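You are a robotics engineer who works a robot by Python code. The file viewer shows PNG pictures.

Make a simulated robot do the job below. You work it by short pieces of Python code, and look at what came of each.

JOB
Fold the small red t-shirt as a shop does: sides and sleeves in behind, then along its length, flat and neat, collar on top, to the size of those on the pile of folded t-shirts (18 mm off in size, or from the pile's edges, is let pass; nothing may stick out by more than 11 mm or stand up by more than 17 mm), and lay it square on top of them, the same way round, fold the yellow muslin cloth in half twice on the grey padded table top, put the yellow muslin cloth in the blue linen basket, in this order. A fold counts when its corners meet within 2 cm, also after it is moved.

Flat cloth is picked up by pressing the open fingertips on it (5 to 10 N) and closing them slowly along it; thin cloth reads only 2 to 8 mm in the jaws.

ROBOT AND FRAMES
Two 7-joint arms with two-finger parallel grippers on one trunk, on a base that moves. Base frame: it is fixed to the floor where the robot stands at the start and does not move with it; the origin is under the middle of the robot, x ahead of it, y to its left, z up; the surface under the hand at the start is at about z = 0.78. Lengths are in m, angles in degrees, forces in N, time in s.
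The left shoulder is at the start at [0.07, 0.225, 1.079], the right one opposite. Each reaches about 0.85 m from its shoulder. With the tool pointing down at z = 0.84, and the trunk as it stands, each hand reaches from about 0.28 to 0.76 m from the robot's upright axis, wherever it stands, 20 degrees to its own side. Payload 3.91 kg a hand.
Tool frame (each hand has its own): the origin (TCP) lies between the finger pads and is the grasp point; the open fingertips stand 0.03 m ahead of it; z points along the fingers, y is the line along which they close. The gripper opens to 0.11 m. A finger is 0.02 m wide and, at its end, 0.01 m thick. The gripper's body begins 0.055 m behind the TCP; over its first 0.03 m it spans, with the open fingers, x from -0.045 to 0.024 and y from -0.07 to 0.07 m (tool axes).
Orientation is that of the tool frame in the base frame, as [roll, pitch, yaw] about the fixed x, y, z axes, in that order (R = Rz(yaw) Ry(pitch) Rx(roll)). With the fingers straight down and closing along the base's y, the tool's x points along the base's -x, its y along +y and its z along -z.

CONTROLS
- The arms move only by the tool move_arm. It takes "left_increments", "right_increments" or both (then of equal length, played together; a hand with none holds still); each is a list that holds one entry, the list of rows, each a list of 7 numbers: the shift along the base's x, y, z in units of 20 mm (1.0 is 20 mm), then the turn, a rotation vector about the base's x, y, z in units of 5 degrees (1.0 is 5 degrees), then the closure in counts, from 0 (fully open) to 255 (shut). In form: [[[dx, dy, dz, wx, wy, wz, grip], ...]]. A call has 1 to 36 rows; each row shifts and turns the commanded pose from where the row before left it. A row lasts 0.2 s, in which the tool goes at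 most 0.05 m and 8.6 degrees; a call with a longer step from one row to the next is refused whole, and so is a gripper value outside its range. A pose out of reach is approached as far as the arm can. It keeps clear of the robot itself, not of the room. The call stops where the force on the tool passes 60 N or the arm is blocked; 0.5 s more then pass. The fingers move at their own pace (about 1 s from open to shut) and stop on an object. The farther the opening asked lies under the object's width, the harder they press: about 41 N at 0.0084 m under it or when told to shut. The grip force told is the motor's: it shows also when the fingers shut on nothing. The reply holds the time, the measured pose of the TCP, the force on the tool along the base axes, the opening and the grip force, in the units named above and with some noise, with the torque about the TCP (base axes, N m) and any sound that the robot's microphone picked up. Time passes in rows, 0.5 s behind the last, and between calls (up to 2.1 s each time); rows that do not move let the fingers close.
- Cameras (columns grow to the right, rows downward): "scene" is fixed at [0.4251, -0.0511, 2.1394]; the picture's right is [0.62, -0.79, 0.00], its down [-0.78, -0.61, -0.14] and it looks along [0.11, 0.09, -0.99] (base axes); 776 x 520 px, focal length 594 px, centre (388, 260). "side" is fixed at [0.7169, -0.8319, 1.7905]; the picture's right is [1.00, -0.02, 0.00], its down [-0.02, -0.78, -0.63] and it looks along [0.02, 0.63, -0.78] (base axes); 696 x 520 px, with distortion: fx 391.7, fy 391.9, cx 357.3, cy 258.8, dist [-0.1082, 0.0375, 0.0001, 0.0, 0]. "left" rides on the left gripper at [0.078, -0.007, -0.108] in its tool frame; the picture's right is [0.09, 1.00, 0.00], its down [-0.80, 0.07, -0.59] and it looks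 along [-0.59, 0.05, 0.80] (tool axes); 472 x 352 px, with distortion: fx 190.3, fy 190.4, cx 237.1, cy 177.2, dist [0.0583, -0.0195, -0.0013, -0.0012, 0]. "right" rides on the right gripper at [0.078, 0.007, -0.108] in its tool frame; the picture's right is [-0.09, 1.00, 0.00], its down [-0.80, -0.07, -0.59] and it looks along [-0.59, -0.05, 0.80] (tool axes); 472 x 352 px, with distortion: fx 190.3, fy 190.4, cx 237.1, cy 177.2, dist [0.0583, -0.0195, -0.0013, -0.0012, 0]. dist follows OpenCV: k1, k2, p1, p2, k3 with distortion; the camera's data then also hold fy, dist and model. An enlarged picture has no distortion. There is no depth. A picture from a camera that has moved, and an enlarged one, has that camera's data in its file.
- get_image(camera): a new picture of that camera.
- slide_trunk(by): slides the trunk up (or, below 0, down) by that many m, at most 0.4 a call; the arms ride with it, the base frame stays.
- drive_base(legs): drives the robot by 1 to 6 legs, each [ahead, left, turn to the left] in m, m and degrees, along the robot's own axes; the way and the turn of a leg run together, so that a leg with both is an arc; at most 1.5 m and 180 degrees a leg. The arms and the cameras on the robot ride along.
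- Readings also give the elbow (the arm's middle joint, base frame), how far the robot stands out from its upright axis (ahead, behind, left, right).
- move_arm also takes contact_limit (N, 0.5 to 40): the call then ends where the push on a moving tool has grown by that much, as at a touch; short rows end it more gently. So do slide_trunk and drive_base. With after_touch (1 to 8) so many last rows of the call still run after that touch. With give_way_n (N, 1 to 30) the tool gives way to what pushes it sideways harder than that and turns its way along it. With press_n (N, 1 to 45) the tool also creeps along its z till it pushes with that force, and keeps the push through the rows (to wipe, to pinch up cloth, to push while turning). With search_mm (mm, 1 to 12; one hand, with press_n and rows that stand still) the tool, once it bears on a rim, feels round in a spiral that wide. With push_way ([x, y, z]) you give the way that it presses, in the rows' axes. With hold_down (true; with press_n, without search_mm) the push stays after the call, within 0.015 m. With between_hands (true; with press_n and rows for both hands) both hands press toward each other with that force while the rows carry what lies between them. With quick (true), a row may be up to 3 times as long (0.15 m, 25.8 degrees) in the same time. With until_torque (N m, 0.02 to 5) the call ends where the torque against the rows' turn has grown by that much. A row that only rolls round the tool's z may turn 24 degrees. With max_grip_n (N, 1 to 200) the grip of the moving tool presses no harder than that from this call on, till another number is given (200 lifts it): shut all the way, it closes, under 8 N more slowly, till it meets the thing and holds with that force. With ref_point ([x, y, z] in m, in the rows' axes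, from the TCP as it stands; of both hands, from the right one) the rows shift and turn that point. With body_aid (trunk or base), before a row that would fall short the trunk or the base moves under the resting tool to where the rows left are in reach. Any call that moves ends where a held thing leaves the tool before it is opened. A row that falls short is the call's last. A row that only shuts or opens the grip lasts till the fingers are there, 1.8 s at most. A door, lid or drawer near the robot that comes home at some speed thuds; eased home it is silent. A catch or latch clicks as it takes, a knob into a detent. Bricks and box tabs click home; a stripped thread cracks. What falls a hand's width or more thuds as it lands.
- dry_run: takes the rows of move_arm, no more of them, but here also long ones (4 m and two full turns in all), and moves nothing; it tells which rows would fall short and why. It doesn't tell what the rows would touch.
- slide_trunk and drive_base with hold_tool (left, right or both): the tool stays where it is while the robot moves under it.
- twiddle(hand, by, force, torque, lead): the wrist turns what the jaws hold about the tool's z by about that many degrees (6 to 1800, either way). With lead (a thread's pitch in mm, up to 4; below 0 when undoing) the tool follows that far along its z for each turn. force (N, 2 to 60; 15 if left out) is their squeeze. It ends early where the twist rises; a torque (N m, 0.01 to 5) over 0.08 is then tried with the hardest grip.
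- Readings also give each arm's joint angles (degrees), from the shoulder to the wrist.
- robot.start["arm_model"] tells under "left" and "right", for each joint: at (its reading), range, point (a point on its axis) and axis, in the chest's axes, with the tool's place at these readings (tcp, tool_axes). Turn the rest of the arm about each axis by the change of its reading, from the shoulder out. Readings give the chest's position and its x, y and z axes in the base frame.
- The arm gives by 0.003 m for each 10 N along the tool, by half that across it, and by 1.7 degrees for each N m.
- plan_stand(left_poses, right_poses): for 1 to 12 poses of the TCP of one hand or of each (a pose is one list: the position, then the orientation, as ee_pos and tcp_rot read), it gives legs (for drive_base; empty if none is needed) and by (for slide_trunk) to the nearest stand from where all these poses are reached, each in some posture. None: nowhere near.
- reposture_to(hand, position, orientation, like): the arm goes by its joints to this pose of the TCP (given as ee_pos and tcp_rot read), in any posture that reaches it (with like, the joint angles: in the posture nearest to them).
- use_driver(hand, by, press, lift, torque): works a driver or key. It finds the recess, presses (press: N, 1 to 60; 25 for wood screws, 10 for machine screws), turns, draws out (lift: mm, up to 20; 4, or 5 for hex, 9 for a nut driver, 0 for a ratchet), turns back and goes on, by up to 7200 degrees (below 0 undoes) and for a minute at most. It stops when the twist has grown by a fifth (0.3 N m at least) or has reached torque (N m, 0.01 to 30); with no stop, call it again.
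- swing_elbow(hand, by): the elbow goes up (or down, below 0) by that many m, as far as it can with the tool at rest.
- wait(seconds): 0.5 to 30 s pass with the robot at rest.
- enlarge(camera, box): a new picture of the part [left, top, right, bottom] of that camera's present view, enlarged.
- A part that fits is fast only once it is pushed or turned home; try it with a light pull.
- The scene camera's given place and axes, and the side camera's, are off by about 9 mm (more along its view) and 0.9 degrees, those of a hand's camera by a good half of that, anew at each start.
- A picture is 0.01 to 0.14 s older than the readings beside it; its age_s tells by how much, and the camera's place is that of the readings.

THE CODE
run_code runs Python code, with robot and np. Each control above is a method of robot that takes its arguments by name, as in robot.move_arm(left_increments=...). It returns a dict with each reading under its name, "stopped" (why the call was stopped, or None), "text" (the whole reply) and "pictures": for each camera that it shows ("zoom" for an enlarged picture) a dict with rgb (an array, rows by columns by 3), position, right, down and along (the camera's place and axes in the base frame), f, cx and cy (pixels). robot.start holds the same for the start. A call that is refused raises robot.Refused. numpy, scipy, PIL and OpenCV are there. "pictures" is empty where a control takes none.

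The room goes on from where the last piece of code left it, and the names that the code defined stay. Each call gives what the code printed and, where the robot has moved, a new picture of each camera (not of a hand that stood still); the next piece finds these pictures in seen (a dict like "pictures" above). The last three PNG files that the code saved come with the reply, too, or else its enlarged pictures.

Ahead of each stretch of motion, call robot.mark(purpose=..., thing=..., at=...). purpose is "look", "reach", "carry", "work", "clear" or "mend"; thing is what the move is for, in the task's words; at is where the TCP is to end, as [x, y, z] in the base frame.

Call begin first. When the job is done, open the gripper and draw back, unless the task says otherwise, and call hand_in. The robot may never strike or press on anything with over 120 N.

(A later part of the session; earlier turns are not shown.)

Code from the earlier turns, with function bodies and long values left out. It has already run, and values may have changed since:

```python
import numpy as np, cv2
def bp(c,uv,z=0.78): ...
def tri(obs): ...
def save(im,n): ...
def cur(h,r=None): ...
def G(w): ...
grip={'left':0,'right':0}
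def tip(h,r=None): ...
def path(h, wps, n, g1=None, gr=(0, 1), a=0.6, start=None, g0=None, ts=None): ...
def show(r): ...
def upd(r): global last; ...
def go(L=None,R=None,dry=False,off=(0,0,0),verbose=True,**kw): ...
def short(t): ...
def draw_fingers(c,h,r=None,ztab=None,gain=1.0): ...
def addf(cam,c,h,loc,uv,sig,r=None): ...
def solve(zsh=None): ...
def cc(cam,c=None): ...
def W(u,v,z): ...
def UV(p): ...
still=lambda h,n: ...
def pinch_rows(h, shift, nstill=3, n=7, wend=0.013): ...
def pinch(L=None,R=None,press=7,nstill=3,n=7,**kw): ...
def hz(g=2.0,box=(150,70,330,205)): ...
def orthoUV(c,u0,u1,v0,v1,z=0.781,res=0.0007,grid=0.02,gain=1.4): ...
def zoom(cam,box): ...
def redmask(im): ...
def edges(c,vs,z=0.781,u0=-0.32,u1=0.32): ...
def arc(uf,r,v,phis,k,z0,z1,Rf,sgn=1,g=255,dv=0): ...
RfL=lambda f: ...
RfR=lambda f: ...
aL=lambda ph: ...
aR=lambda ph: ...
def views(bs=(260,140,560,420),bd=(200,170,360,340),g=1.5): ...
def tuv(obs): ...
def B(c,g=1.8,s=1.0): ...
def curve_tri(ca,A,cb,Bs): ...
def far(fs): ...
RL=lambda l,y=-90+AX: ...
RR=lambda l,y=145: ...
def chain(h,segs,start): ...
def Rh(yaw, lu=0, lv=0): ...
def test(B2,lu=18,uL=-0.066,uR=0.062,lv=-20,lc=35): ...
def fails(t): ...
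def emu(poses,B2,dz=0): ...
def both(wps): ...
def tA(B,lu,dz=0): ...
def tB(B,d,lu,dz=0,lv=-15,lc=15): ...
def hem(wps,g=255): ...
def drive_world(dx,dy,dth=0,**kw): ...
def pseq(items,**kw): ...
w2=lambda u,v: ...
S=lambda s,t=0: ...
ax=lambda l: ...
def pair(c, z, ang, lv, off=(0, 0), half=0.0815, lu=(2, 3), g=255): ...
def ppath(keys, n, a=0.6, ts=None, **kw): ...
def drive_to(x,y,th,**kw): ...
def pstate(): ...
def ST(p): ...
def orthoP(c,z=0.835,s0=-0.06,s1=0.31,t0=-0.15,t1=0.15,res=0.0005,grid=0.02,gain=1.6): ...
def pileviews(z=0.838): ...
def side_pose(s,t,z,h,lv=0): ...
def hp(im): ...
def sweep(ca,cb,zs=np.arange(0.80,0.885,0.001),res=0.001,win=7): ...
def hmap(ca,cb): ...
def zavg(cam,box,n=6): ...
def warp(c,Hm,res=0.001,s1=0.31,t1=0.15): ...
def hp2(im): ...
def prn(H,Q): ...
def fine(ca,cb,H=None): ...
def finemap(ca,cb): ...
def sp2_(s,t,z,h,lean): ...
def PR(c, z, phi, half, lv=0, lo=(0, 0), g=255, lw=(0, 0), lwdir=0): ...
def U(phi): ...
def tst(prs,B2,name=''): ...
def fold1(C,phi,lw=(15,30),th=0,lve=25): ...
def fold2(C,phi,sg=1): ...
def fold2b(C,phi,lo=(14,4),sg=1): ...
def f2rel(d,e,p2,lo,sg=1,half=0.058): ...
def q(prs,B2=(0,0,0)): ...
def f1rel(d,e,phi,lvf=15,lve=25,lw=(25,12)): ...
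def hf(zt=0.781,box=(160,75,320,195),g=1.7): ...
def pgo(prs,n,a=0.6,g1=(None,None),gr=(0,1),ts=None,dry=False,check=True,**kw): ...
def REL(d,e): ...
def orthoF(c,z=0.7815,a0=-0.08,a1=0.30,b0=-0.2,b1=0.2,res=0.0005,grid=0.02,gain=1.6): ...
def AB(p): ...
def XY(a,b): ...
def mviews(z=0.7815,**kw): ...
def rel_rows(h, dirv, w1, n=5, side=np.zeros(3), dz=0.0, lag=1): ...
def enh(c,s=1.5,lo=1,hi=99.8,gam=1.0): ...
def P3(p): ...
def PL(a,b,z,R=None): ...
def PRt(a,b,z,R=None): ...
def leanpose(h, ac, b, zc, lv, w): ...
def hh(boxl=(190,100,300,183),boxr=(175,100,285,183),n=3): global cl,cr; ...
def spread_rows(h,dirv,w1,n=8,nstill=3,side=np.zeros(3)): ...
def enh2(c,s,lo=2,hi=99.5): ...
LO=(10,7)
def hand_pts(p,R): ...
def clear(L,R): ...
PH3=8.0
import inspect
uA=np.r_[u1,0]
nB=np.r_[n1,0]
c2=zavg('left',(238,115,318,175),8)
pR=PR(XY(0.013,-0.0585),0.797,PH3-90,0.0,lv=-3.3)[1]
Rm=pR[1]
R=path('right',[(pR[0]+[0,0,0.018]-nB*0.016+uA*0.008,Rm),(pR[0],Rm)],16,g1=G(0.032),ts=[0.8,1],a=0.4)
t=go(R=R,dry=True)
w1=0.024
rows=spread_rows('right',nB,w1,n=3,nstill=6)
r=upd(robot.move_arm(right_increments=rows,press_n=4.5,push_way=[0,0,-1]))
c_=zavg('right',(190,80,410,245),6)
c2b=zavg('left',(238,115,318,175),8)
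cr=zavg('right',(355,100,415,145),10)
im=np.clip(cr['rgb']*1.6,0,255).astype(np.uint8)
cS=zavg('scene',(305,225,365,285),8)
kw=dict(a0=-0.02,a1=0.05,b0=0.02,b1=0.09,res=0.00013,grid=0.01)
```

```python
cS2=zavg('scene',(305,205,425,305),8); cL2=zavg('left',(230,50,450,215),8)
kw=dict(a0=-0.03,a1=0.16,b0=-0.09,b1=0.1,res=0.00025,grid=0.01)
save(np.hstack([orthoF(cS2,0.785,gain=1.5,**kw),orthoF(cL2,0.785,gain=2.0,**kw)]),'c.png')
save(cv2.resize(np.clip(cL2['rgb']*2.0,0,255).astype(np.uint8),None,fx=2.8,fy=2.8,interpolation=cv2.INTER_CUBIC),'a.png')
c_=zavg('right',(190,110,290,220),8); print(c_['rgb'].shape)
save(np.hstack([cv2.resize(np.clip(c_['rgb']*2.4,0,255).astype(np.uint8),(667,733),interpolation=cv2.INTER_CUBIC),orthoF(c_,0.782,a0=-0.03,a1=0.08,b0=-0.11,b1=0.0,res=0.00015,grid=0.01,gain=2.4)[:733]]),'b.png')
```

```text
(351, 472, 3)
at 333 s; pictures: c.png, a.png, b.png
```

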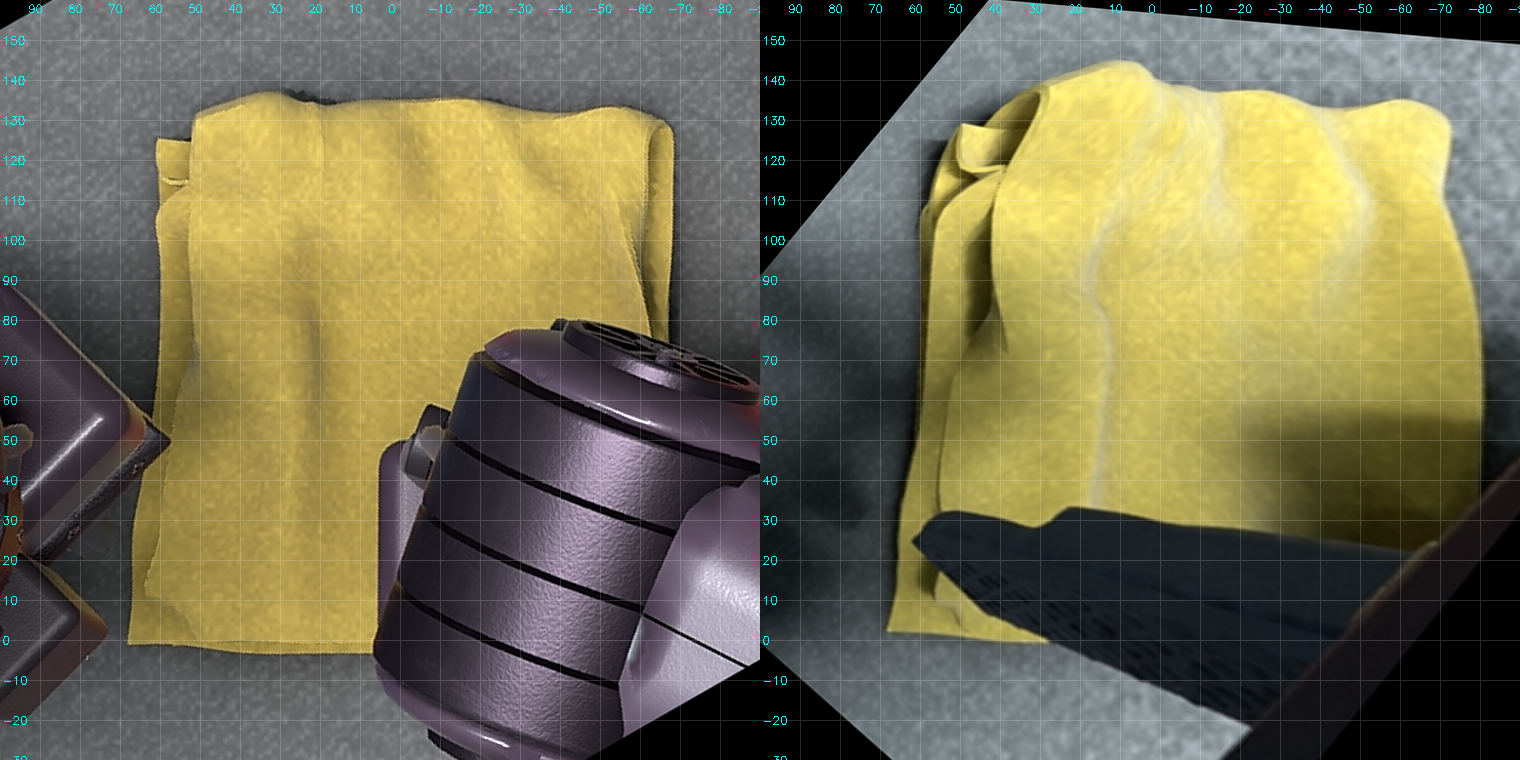

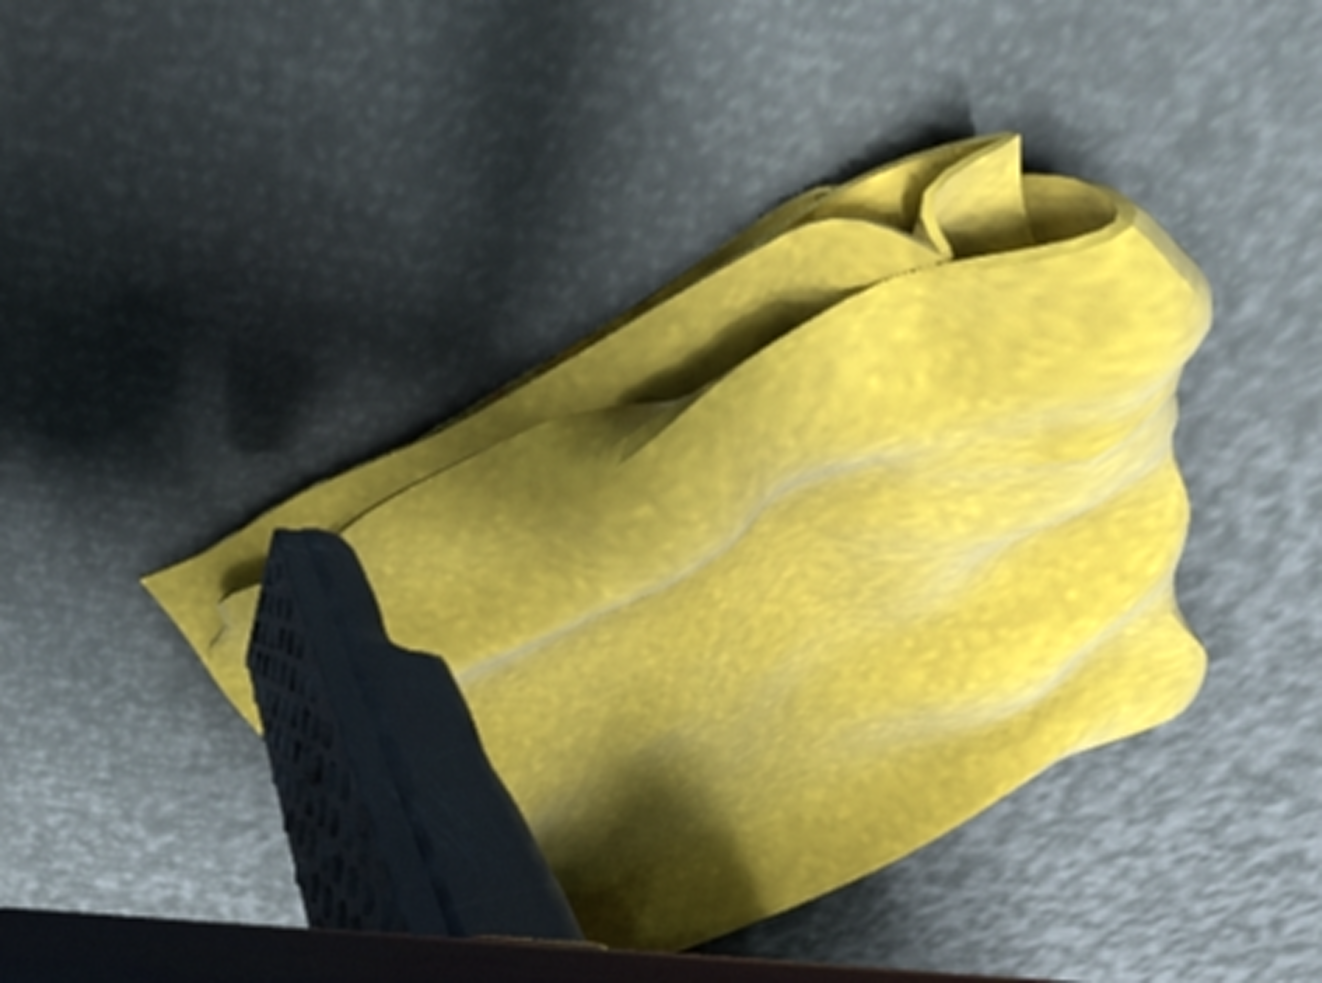

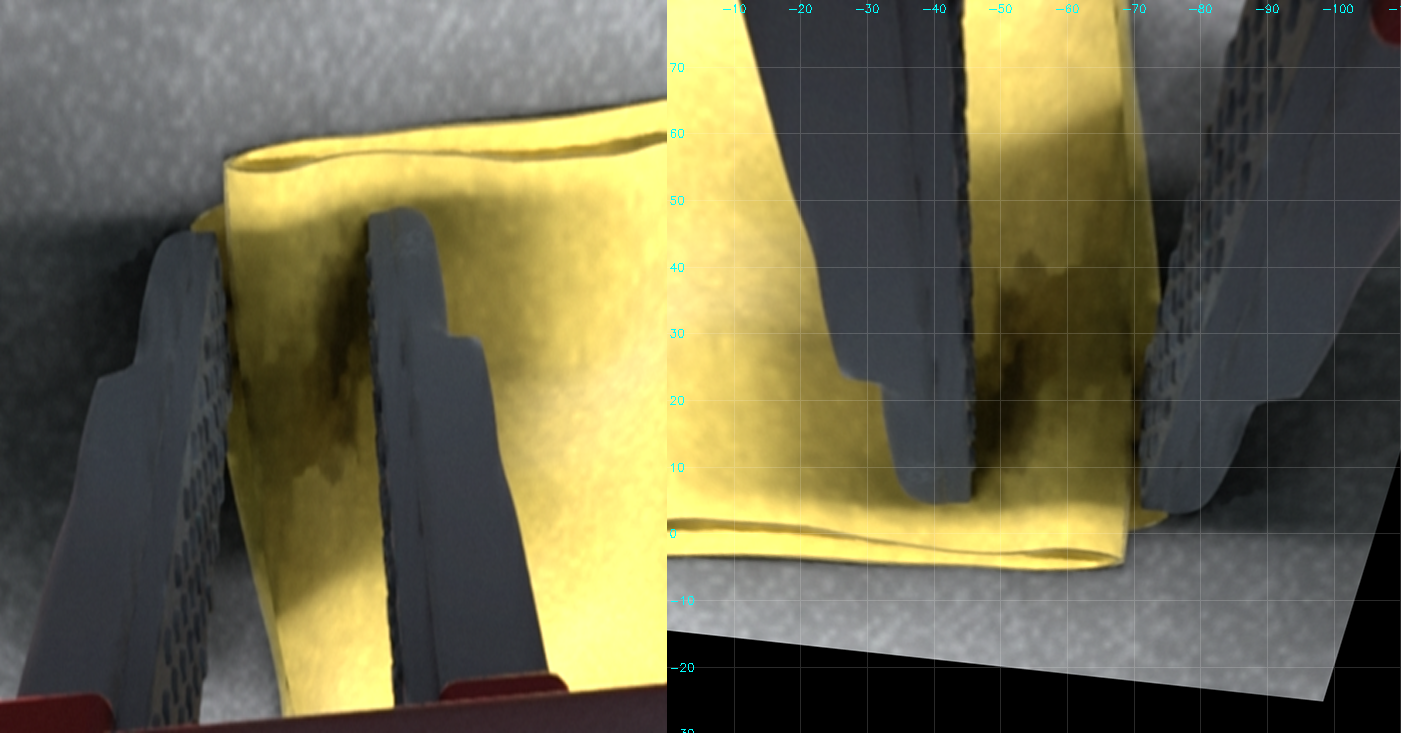

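```python
w1=0.0175
rows=spread_rows('right',nB,w1,n=2,nstill=3,side=-nB*0.0008)
# lean 1.6 deg more onto the outer finger (rotation about +a axis lowers the -b side), about the fingertips
rv=uA*1.6; sh=-np.cross(np.radians(rv),np.array([0,0,-0.03]))
rows[0][0][:3]=[float(v) for v in sh/0.02]; rows[0][0][3:6]=[float(v) for v in rv/5]
print(np.round(rows[0],3))
robot.mark(purpose='mend',thing='yellow muslin cloth',at=[float(v) for v in tip('right')-nB*0.004+[0,0,0.03]])
r=upd(robot.move_arm(right_increments=rows,press_n=4.5,push_way=[0,0,-1])); grip['right']=G(w1); show(r)
print(P3(tip('right')), r['right_ft_torque'])
c_=zavg('right',(190,110,290,185),8)
save(np.hstack([cv2.resize(np.clip(c_['rgb']*2.2,0,255).astype(np.uint8),(980,733),interpolation=cv2.INTER_CUBIC),orthoF(c_,0.782,a0=-0.03,a1=0.08,b0=-0.11,b1=-0.02,res=0.00015,grid=0.01,gain=2.2)[:733]]),'b.png')
cr=zavg('right',(355,100,415,145),10); c2b=zavg('left',(238,115,318,175),8)
cS=zavg('scene',(305,225,365,285),8)
kw=dict(a0=-0.02,a1=0.05,b0=0.02,b1=0.09,res=0.00013,grid=0.01)
save(np.hstack([orthoF(cS,0.783,gain=1.6,**kw),orthoF(cr,0.783,gain=1.6,**kw),orthoF(c2b,0.783,gain=2.2,**kw)]),'c.png')
```

```text
[[  0.006  -0.041  -0.      0.317   0.045   0.    199.   ]
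 [ -0.      0.      0.      0.      0.      0.    199.   ]
 [  0.     -0.     -0.      0.      0.      0.    199.   ]
 [  0.     -0.     -0.      0.      0.      0.    207.   ]
 [  0.014  -0.098  -0.      0.      0.      0.    214.   ]
 [  0.014  -0.098  -0.      0.      0.      0.    214.   ]
 [  0.     -0.     -0.      0.      0.      0.    214.   ]]
t 334.6 stopped None
  left tip [0.4882 0.1869 0.8216] rot [179.9, 3.2, 53.4] F [1.6, -0.3, -1.9] w 0.0339 gf 0.1 q [124.7, 18.7, -126.4, 103.5, -56.8, 28.5, 41.1]
  right tip [0.5112 0.0384 0.7833] rot [174.8, -0.2, -172.1] F [0.1, 4.3, 4.8] w 0.0175 gf 1.3 q [106.1, 28.7, -110.4, 101.0, -70.1, 13.3, 159.3]
  base [0.033, 0.0797, 5.0] chest [0.0376, 0.0796, 1.0769]
[ 0.0132 -0.0624  0.7833] [-0.22, 0.41, 0.01]
at 335 s; pictures: scene, right, side, b.png, c.png
```

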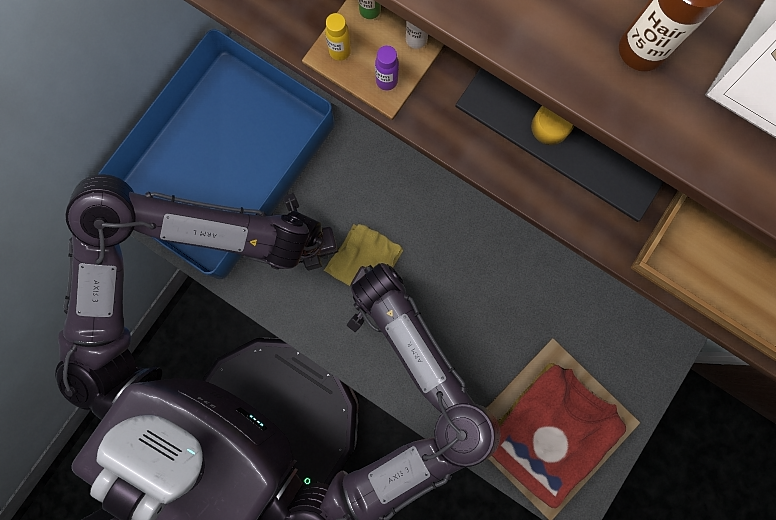

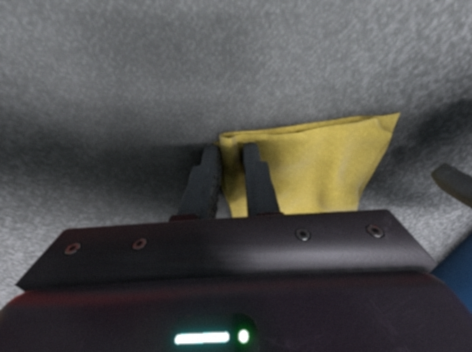

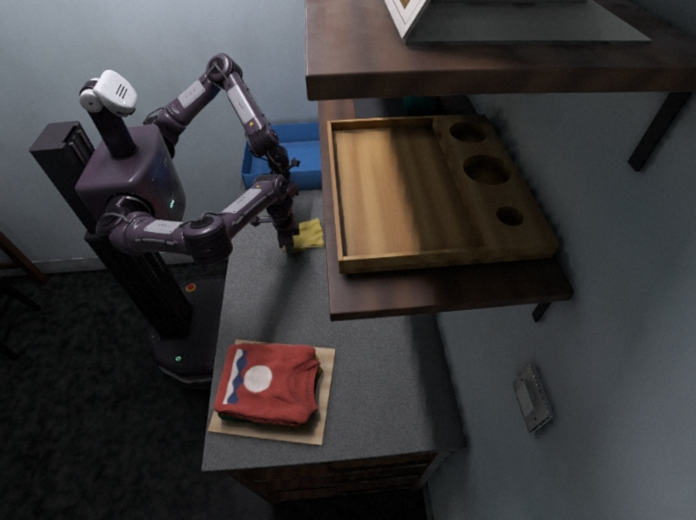

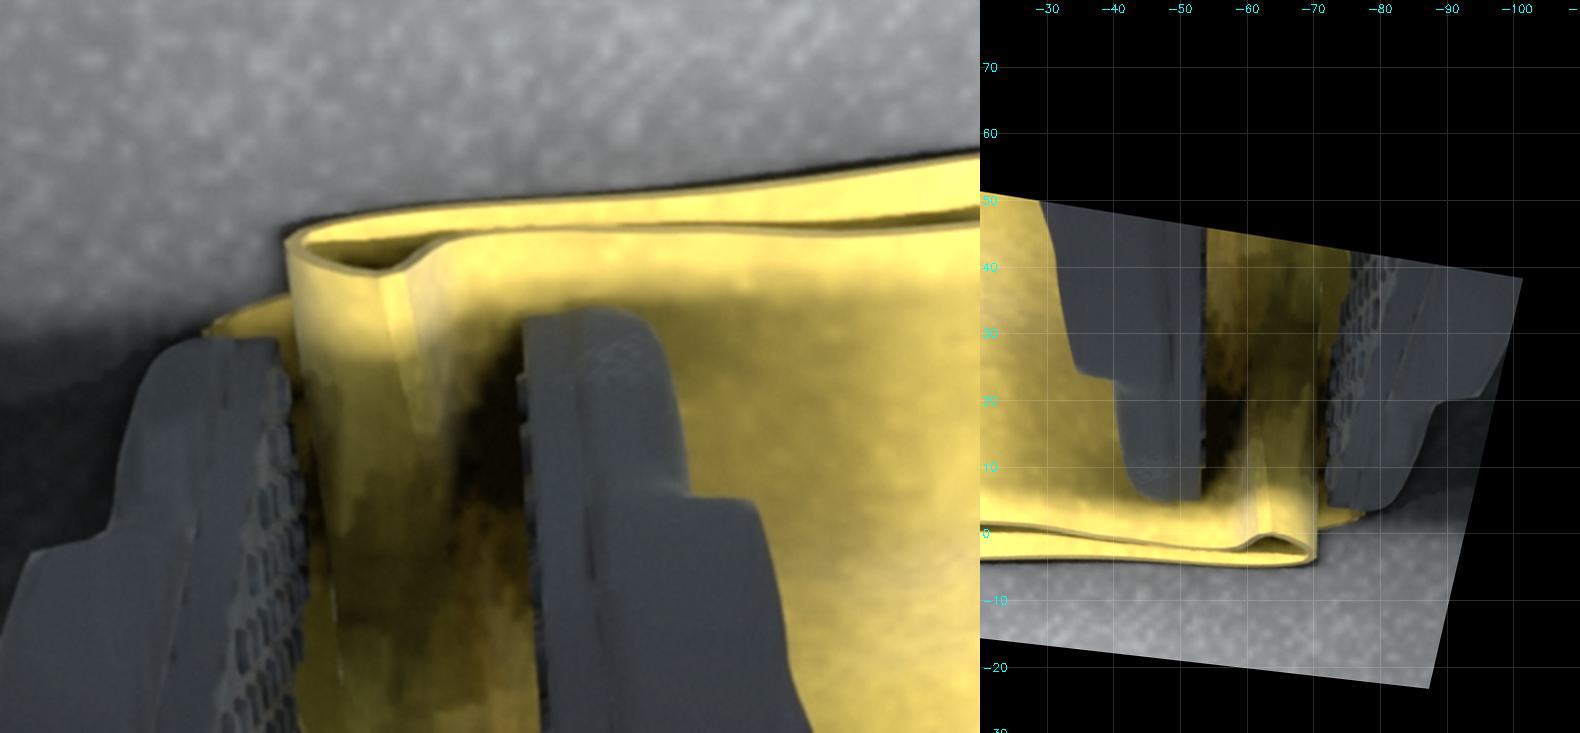

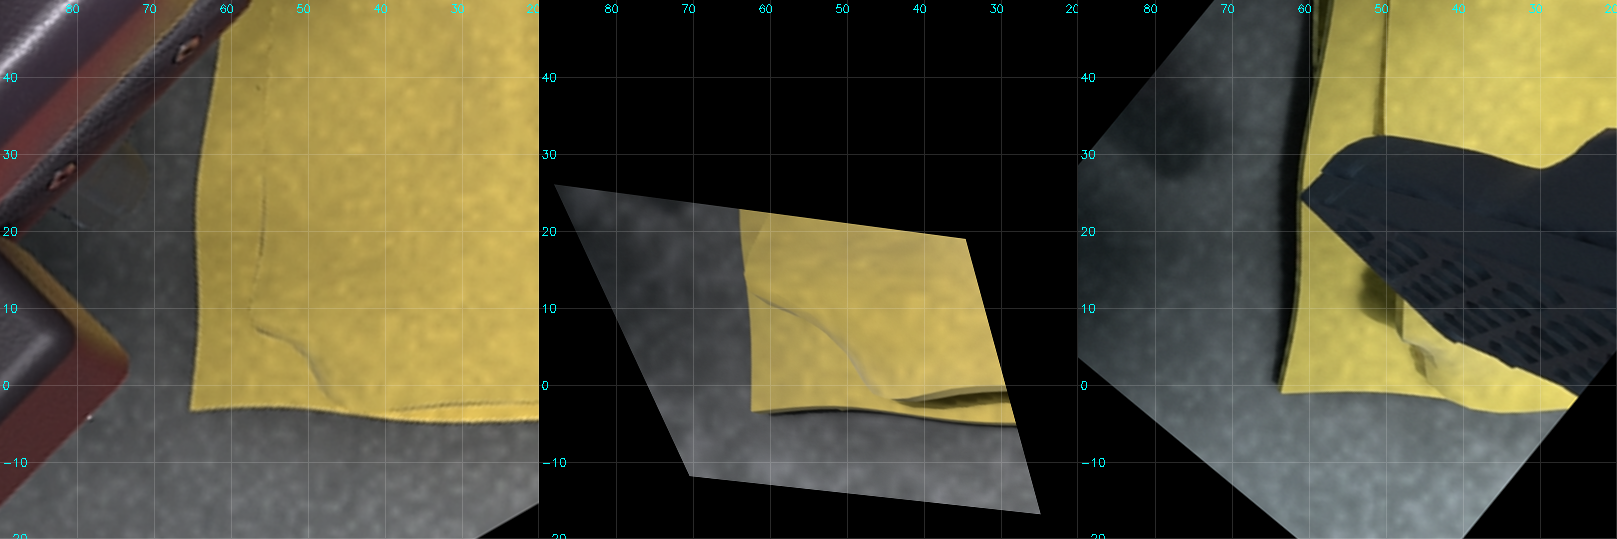

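```python
T=np.array([-0.003,0.0645]); dd=np.array([0.5,-0.866]); lat=np.array([0.866,0.5])
cB=T+dd*(0.0055+0.017)-lat*0.001
pL=PR(XY(*cB),0.799,PH3-60,0.0,lv=3.2)[0]
y=pL[1].apply([0,1,0]); y=y*np.sign(y@np.r_[XY(*dd)-XY(0,0),0]); print('dz toward inner',y[2])
pr,Rr=tip('right'),cur('right')[1]
tg=PR(XY(0.122,-0.007),0.822,PH3,0.062,lv=0,lo=LO)[1]
R=path('right',[(pr+[0,0,0.02],Rr),(tg[0],tg[1])],17,g1=G(0.048),gr=(0.3,1),a=0.4,ts=[0.15,1])
Lp=path('left',[(pL[0]+[0,0,0.012]+nB*0.004,pL[1]),(pL[0],pL[1])],9)
L=[(tip('left'),cur('left')[1],grip['left'])]*(len(R)-len(Lp))+Lp
t=go(L,R,dry=True); print(short(t),fails(t),clear(L,R),[round(clear([l],[r_]),3) for l,r_ in zip(L,R)])
if not fails(t) and clear(L,R)>0.015:
    robot.mark(purpose='mend',thing='yellow muslin cloth',at=[float(v) for v in pL[0]+[0,0,0.03]])
    r=go(L,R); print(P3(tip('left')))
    c_=zavg('left',(180,95,300,185),8); im=draw_fingers(c_,'left',ztab=0.782,gain=2.0)
    save(cv2.resize(im,None,fx=2.4,fy=2.4,interpolation=cv2.INTER_CUBIC),'hz.png')
    cS2=zavg('scene',(305,205,425,305),6); kw=dict(a0=-0.03,a1=0.16,b0=-0.09,b1=0.1,res=0.00025,grid=0.01)
    save(np.hstack([orthoF(cS2,0.785,gain=1.5,**kw),orthoF(c_,0.783,gain=2.0,**kw)]),'c.png')
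```

```text
dz toward inner 0.05582150499316394
OK {} 0.01967706375955236 [np.float64(0.028), np.float64(0.027), np.float64(0.026), np.float64(0.027), np.float64(0.03), np.float64(0.033), np.float64(0.037), np.float64(0.041), np.float64(0.04), np.float64(0.036), np.float64(0.03), np.float64(0.023), np.float64(0.02), np.float64(0.022), np.float64(0.03), np.float64(0.038), np.float64(0.046)]
t 338.9 stopped None
  left tip [0.4904 0.1433 0.7993] rot [177.2, 0.0, 37.9] F [-0.1, -0.9, -3.5] w 0.0339 gf 0.1 q [122.4, 11.7, -125.8, 102.9, -53.0, 23.1, 32.7]
  right tip [0.6197 0.0453 0.8197] rot [-179.9, 7.2, -82.1] F [1.9, 1.4, 0.3] w 0.0484 gf 0.1 q [114.3, 15.2, -125.5, 75.2, -60.6, 33.4, 59.2]
  base [0.033, 0.0796, 5.0] chest [0.0385, 0.0792, 1.0775]
[0.0072 0.0444 0.7993]
at 339 s; pictures: scene, right, left, side, hz.png, c.png
```

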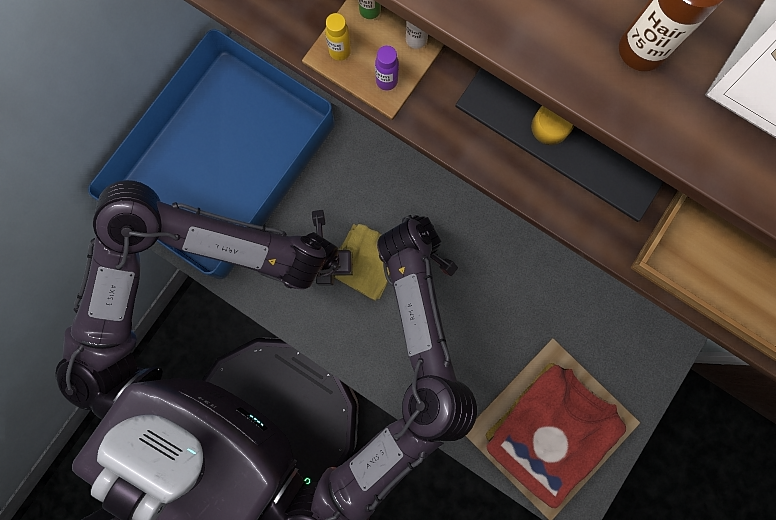

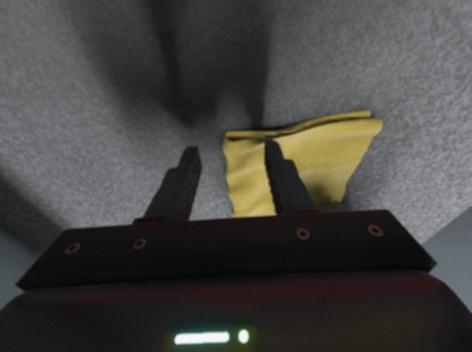

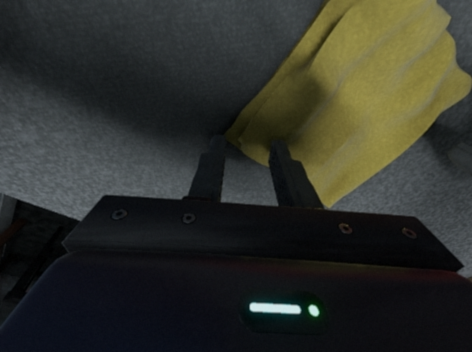

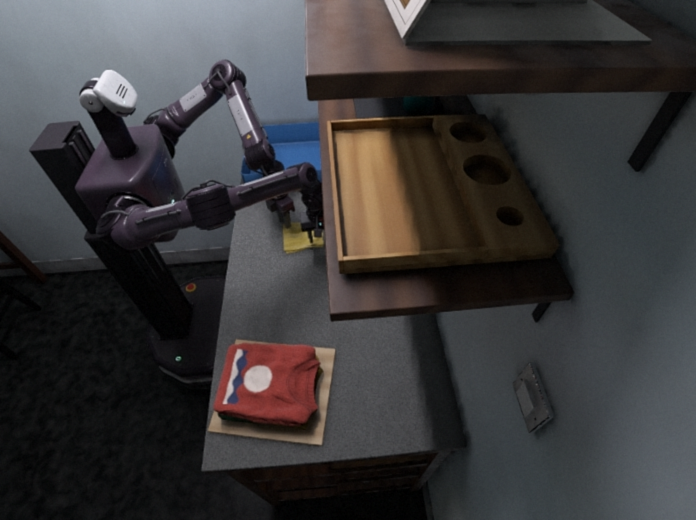

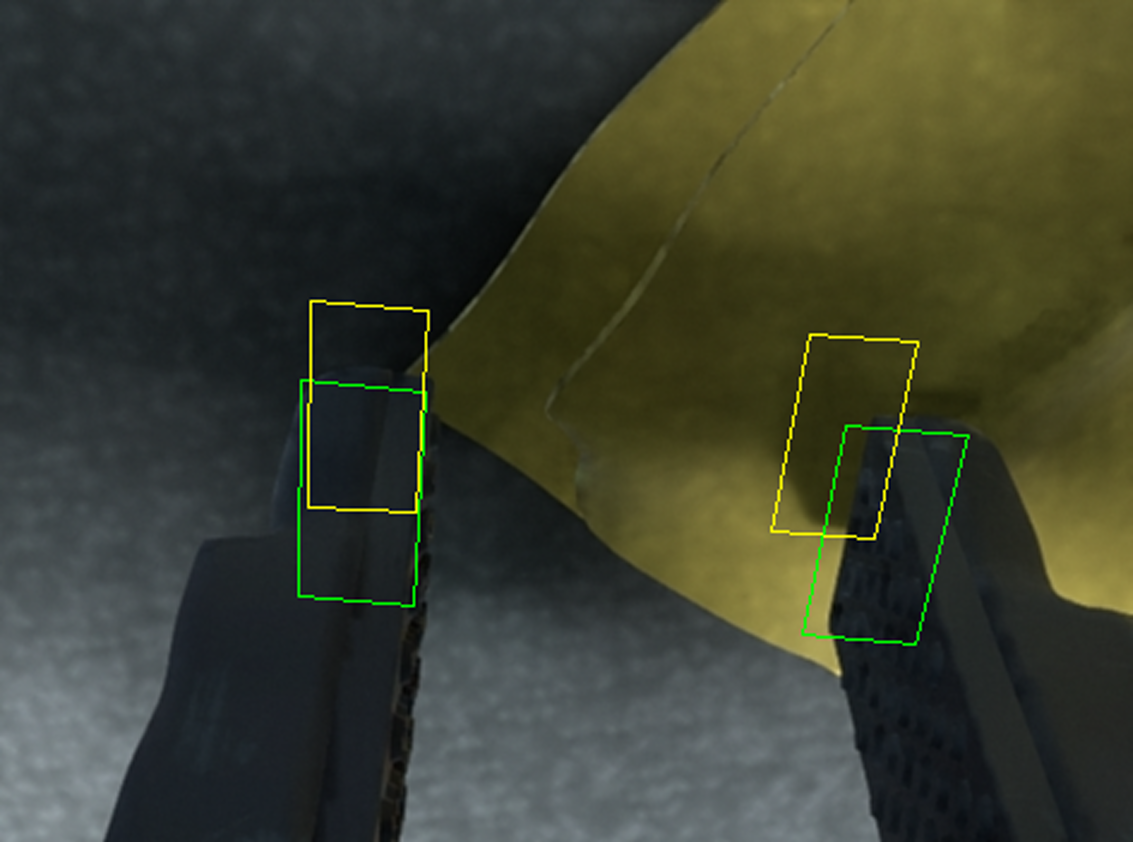

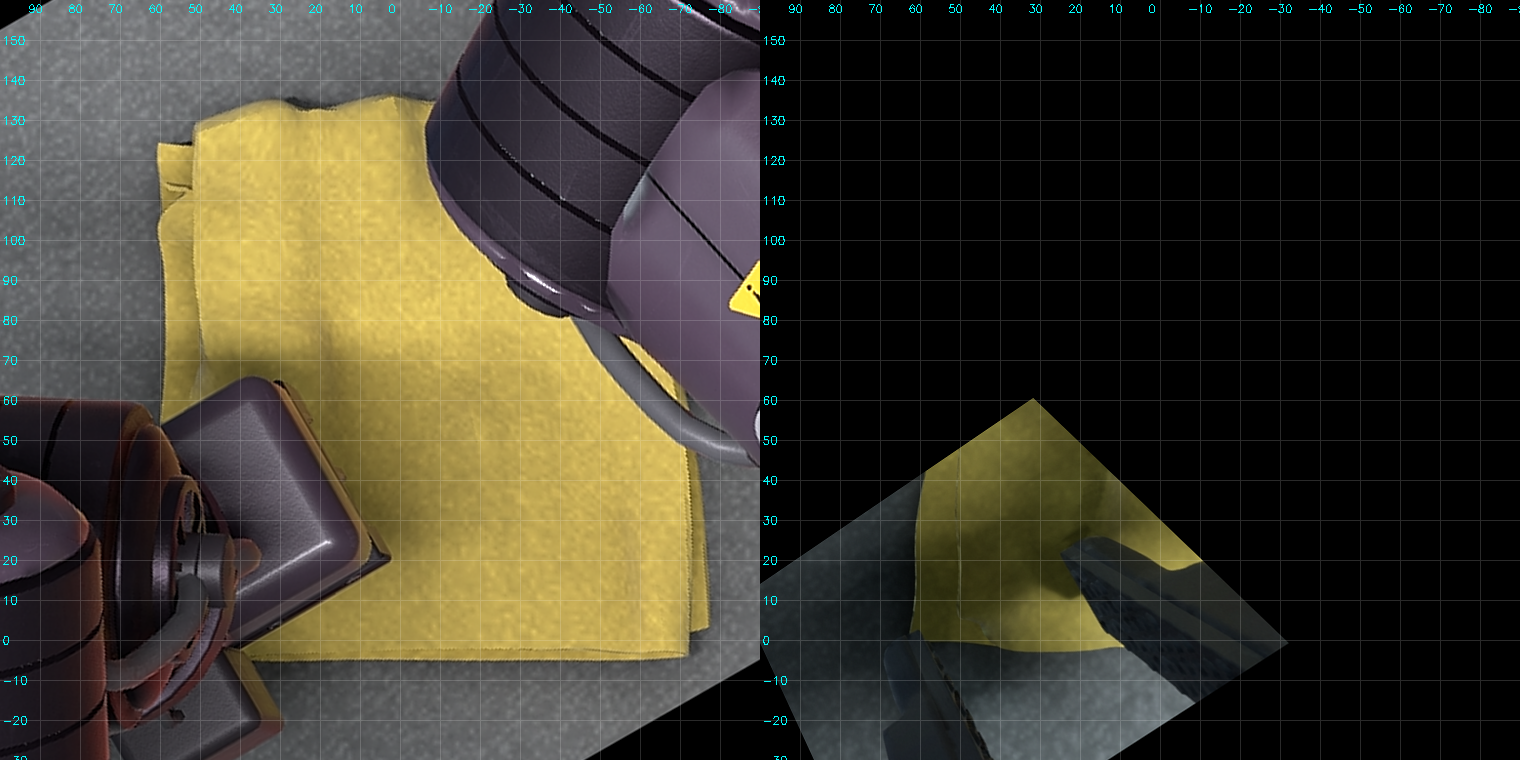

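```python
dW=np.r_[XY(*dd)-XY(0,0),0]
w1=0.0225
rows=spread_rows('left',dW,w1,n=4,nstill=6,side=-dW*0.001)
rows[0][0][:3]=[float(v) for v in (dW*0.0016+[0,0,-0.005])/0.02]
robot.mark(purpose='mend',thing='yellow muslin cloth',at=[float(v) for v in tip('left')-dW*0.005+[0,0,0.014]])
r=upd(robot.move_arm(left_increments=rows,press_n=5,push_way=[0,0,-1])); grip['left']=G(w1); show(r)
print(P3(tip('left')), r['left_ft_torque'])
c_=zavg('left',(180,95,300,185),8); im=draw_fingers(c_,'left',ztab=0.782,gain=2.2)
save(cv2.resize(im,None,fx=2.4,fy=2.4,interpolation=cv2.INTER_CUBIC),'hz.png')
cS2=zavg('scene',(305,205,425,305),6); kw=dict(a0=-0.03,a1=0.16,b0=-0.09,b1=0.1,res=0.00025,grid=0.01)
save(np.hstack([orthoF(cS2,0.785,gain=1.5,**kw),orthoF(c_,0.783,gain=2.0,**kw)]),'c.png')
```

```text
t 341.8 stopped None
  left tip [0.4894 0.1448 0.7832] rot [176.6, -0.2, 37.8] F [2.5, -2.6, 4.8] w 0.0226 gf 1.3 q [120.4, 12.1, -126.5, 103.3, -51.9, 20.3, 32.6]
  right tip [0.6197 0.0448 0.8198] rot [-179.8, 7.2, -82.1] F [1.0, 1.4, -0.2] w 0.0484 gf 0.0 q [114.3, 15.2, -125.5, 75.1, -60.6, 33.4, 59.2]
  base [0.033, 0.0796, 5.0] chest [0.0381, 0.0787, 1.0776]
[0.0064 0.046  0.7832] [-0.1, 0.01, 0.16]
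at 342 s; pictures: scene, left, side, hz.png, c.png
```

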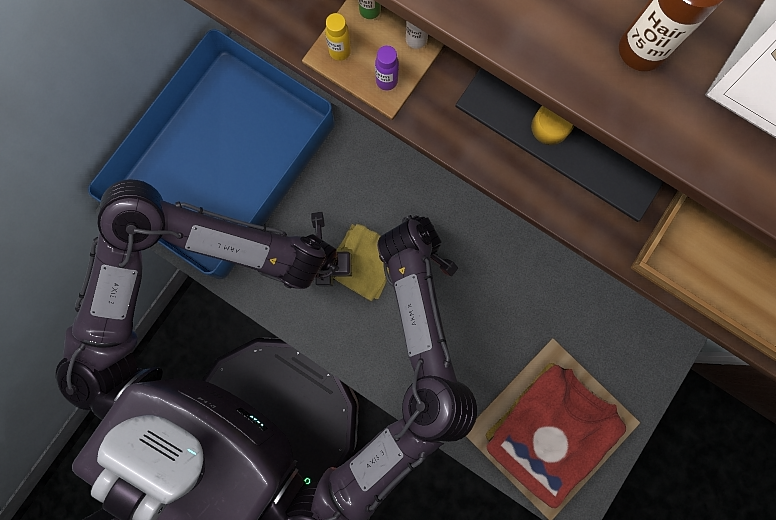

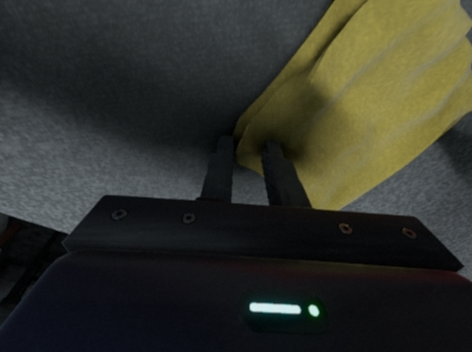

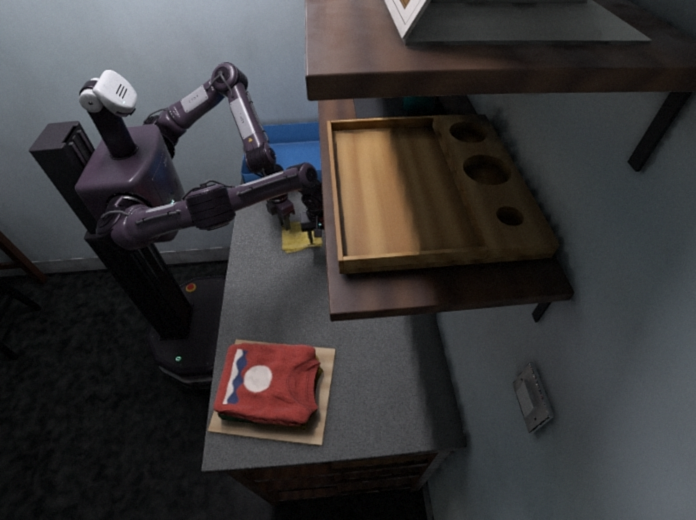

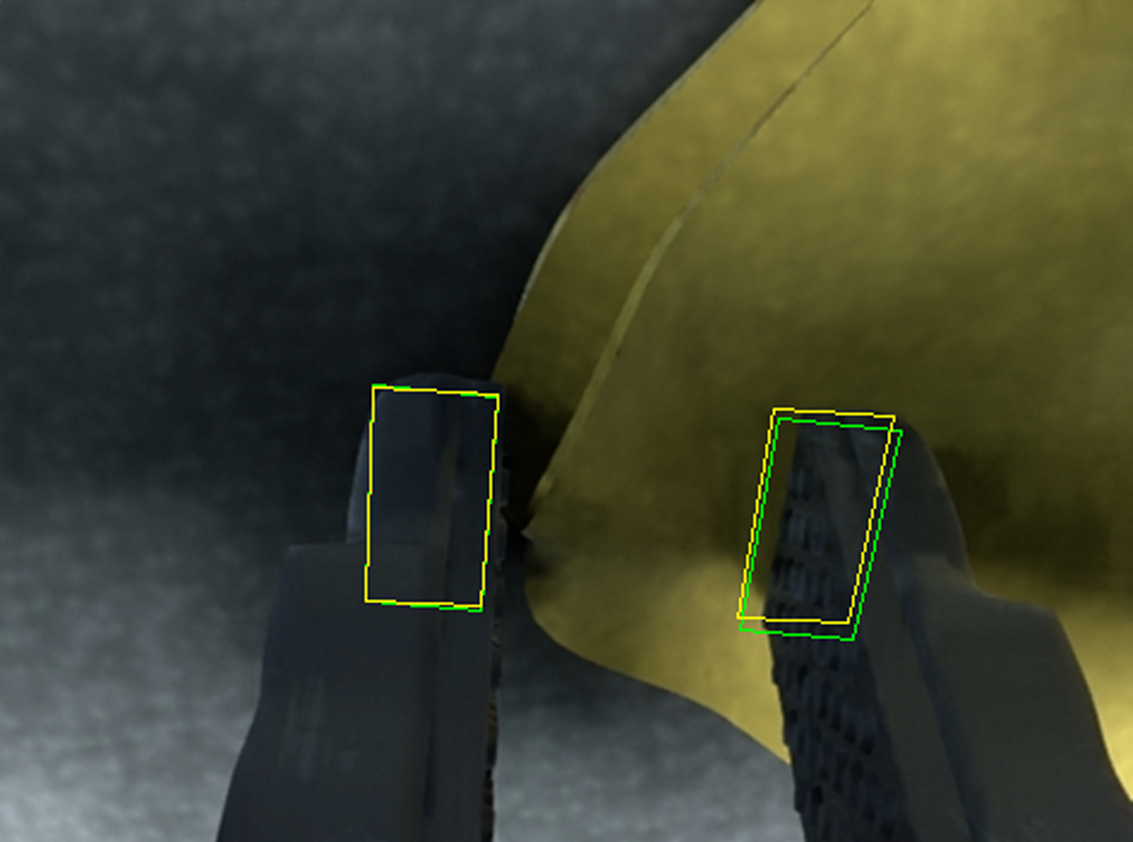

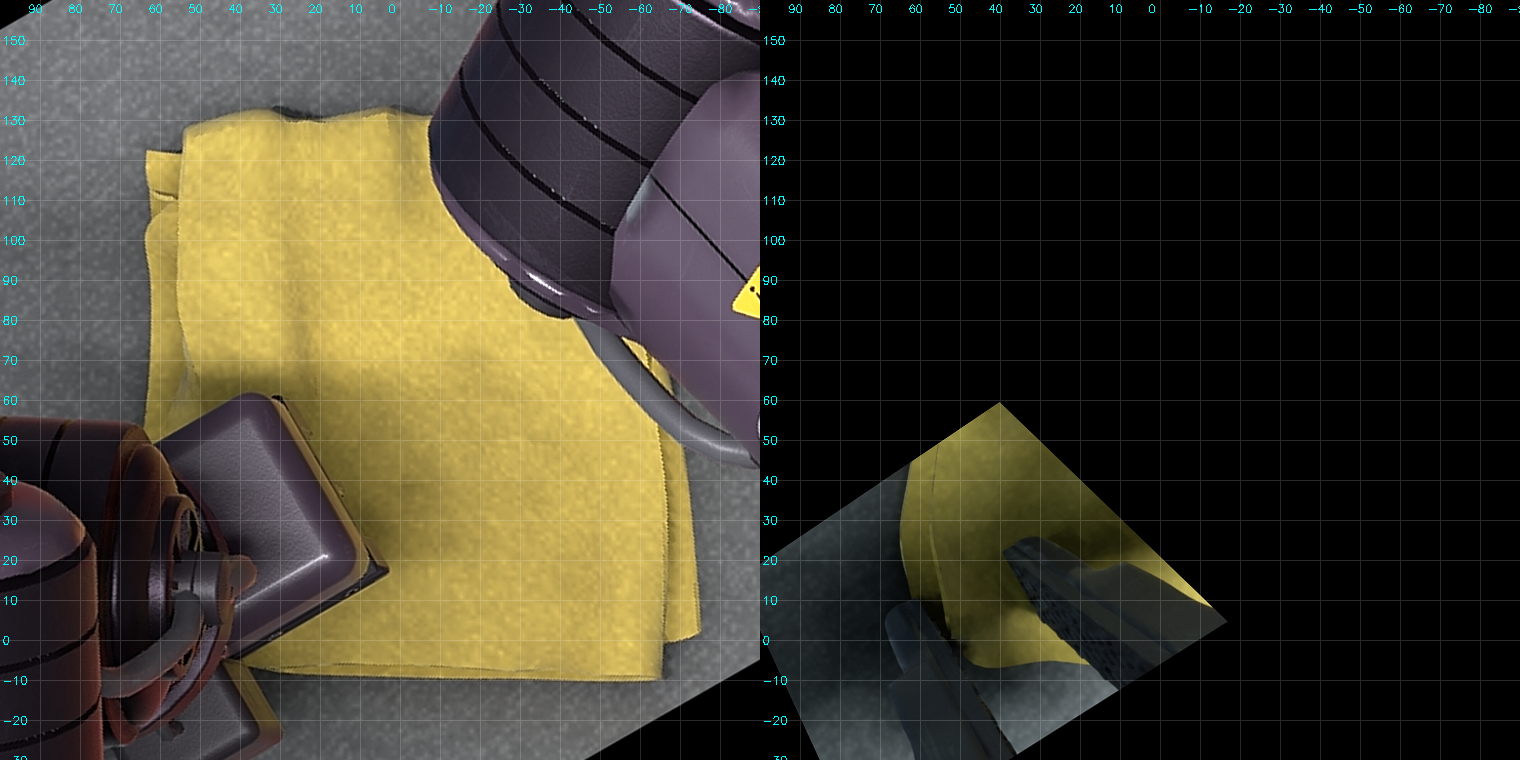

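```python
pl,Rl=tip('left'),cur('left')[1]
tgL=PR(XY(0.116,-0.003),0.826,PH3,0.056,lv=0,lo=LO)[0]
L=path('left',[(pl+[0,0,0.024],Rl),(tgL[0],tgL[1])],14,g1=G(0.048),gr=(0.35,1),a=0.4,ts=[0.22,1])
Rr_=[(tip('right'),cur('right')[1])]*len(L)
t=go(L,dry=True); print(short(t),fails(t),[float(round(clear([l],[r_]),3)) for l,r_ in zip(L,Rr_)])
if not fails(t) and clear(L,Rr_)>0.012:
    robot.mark(purpose='reach',thing='yellow muslin cloth',at=[float(v) for v in tgL[0]+[0,0,0.03]])
    r=go(L); print(P3(tip('left')))
    cS2=zavg('scene',(305,205,425,305),8); c_=zavg('left',(90,70,290,220),8); kw=dict(a0=-0.03,a1=0.16,b0=-0.09,b1=0.1,res=0.00025,grid=0.01)
    save(np.hstack([orthoF(cS2,0.785,gain=1.5,**kw),orthoF(c_,0.783,gain=2.0,**kw)]),'c.png')
    save(cv2.resize(draw_fingers(c_,'left',ztab=0.783,gain=2.0),None,fx=2.6,fy=2.6,interpolation=cv2.INTER_CUBIC),'hz.png')
```

```text
OK {} [0.05, 0.049, 0.049, 0.047, 0.042, 0.042, 0.048, 0.048, 0.044, 0.051, 0.059, 0.059, 0.059, 0.061]
t 345.4 stopped None
  left tip [0.5956 0.1698 0.823 ] rot [-179.5, 10.1, 97.9] F [2.1, 2.5, -2.8] w 0.0484 gf 0.0 q [112.6, 14.9, -119.8, 77.4, -61.1, 30.5, 68.9]
  right tip [0.6197 0.0454 0.8198] rot [-179.9, 7.2, -82.1] F [2.1, 0.7, 0.6] w 0.0484 gf 0.1 q [114.5, 15.3, -125.5, 75.3, -60.7, 33.4, 59.3]
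  base [0.033, 0.0797, 5.0] chest [0.0388, 0.0794, 1.0766]
[0.1151 0.0559 0.823 ]
at 345 s; pictures: scene, left, side, c.png, hz.png
```

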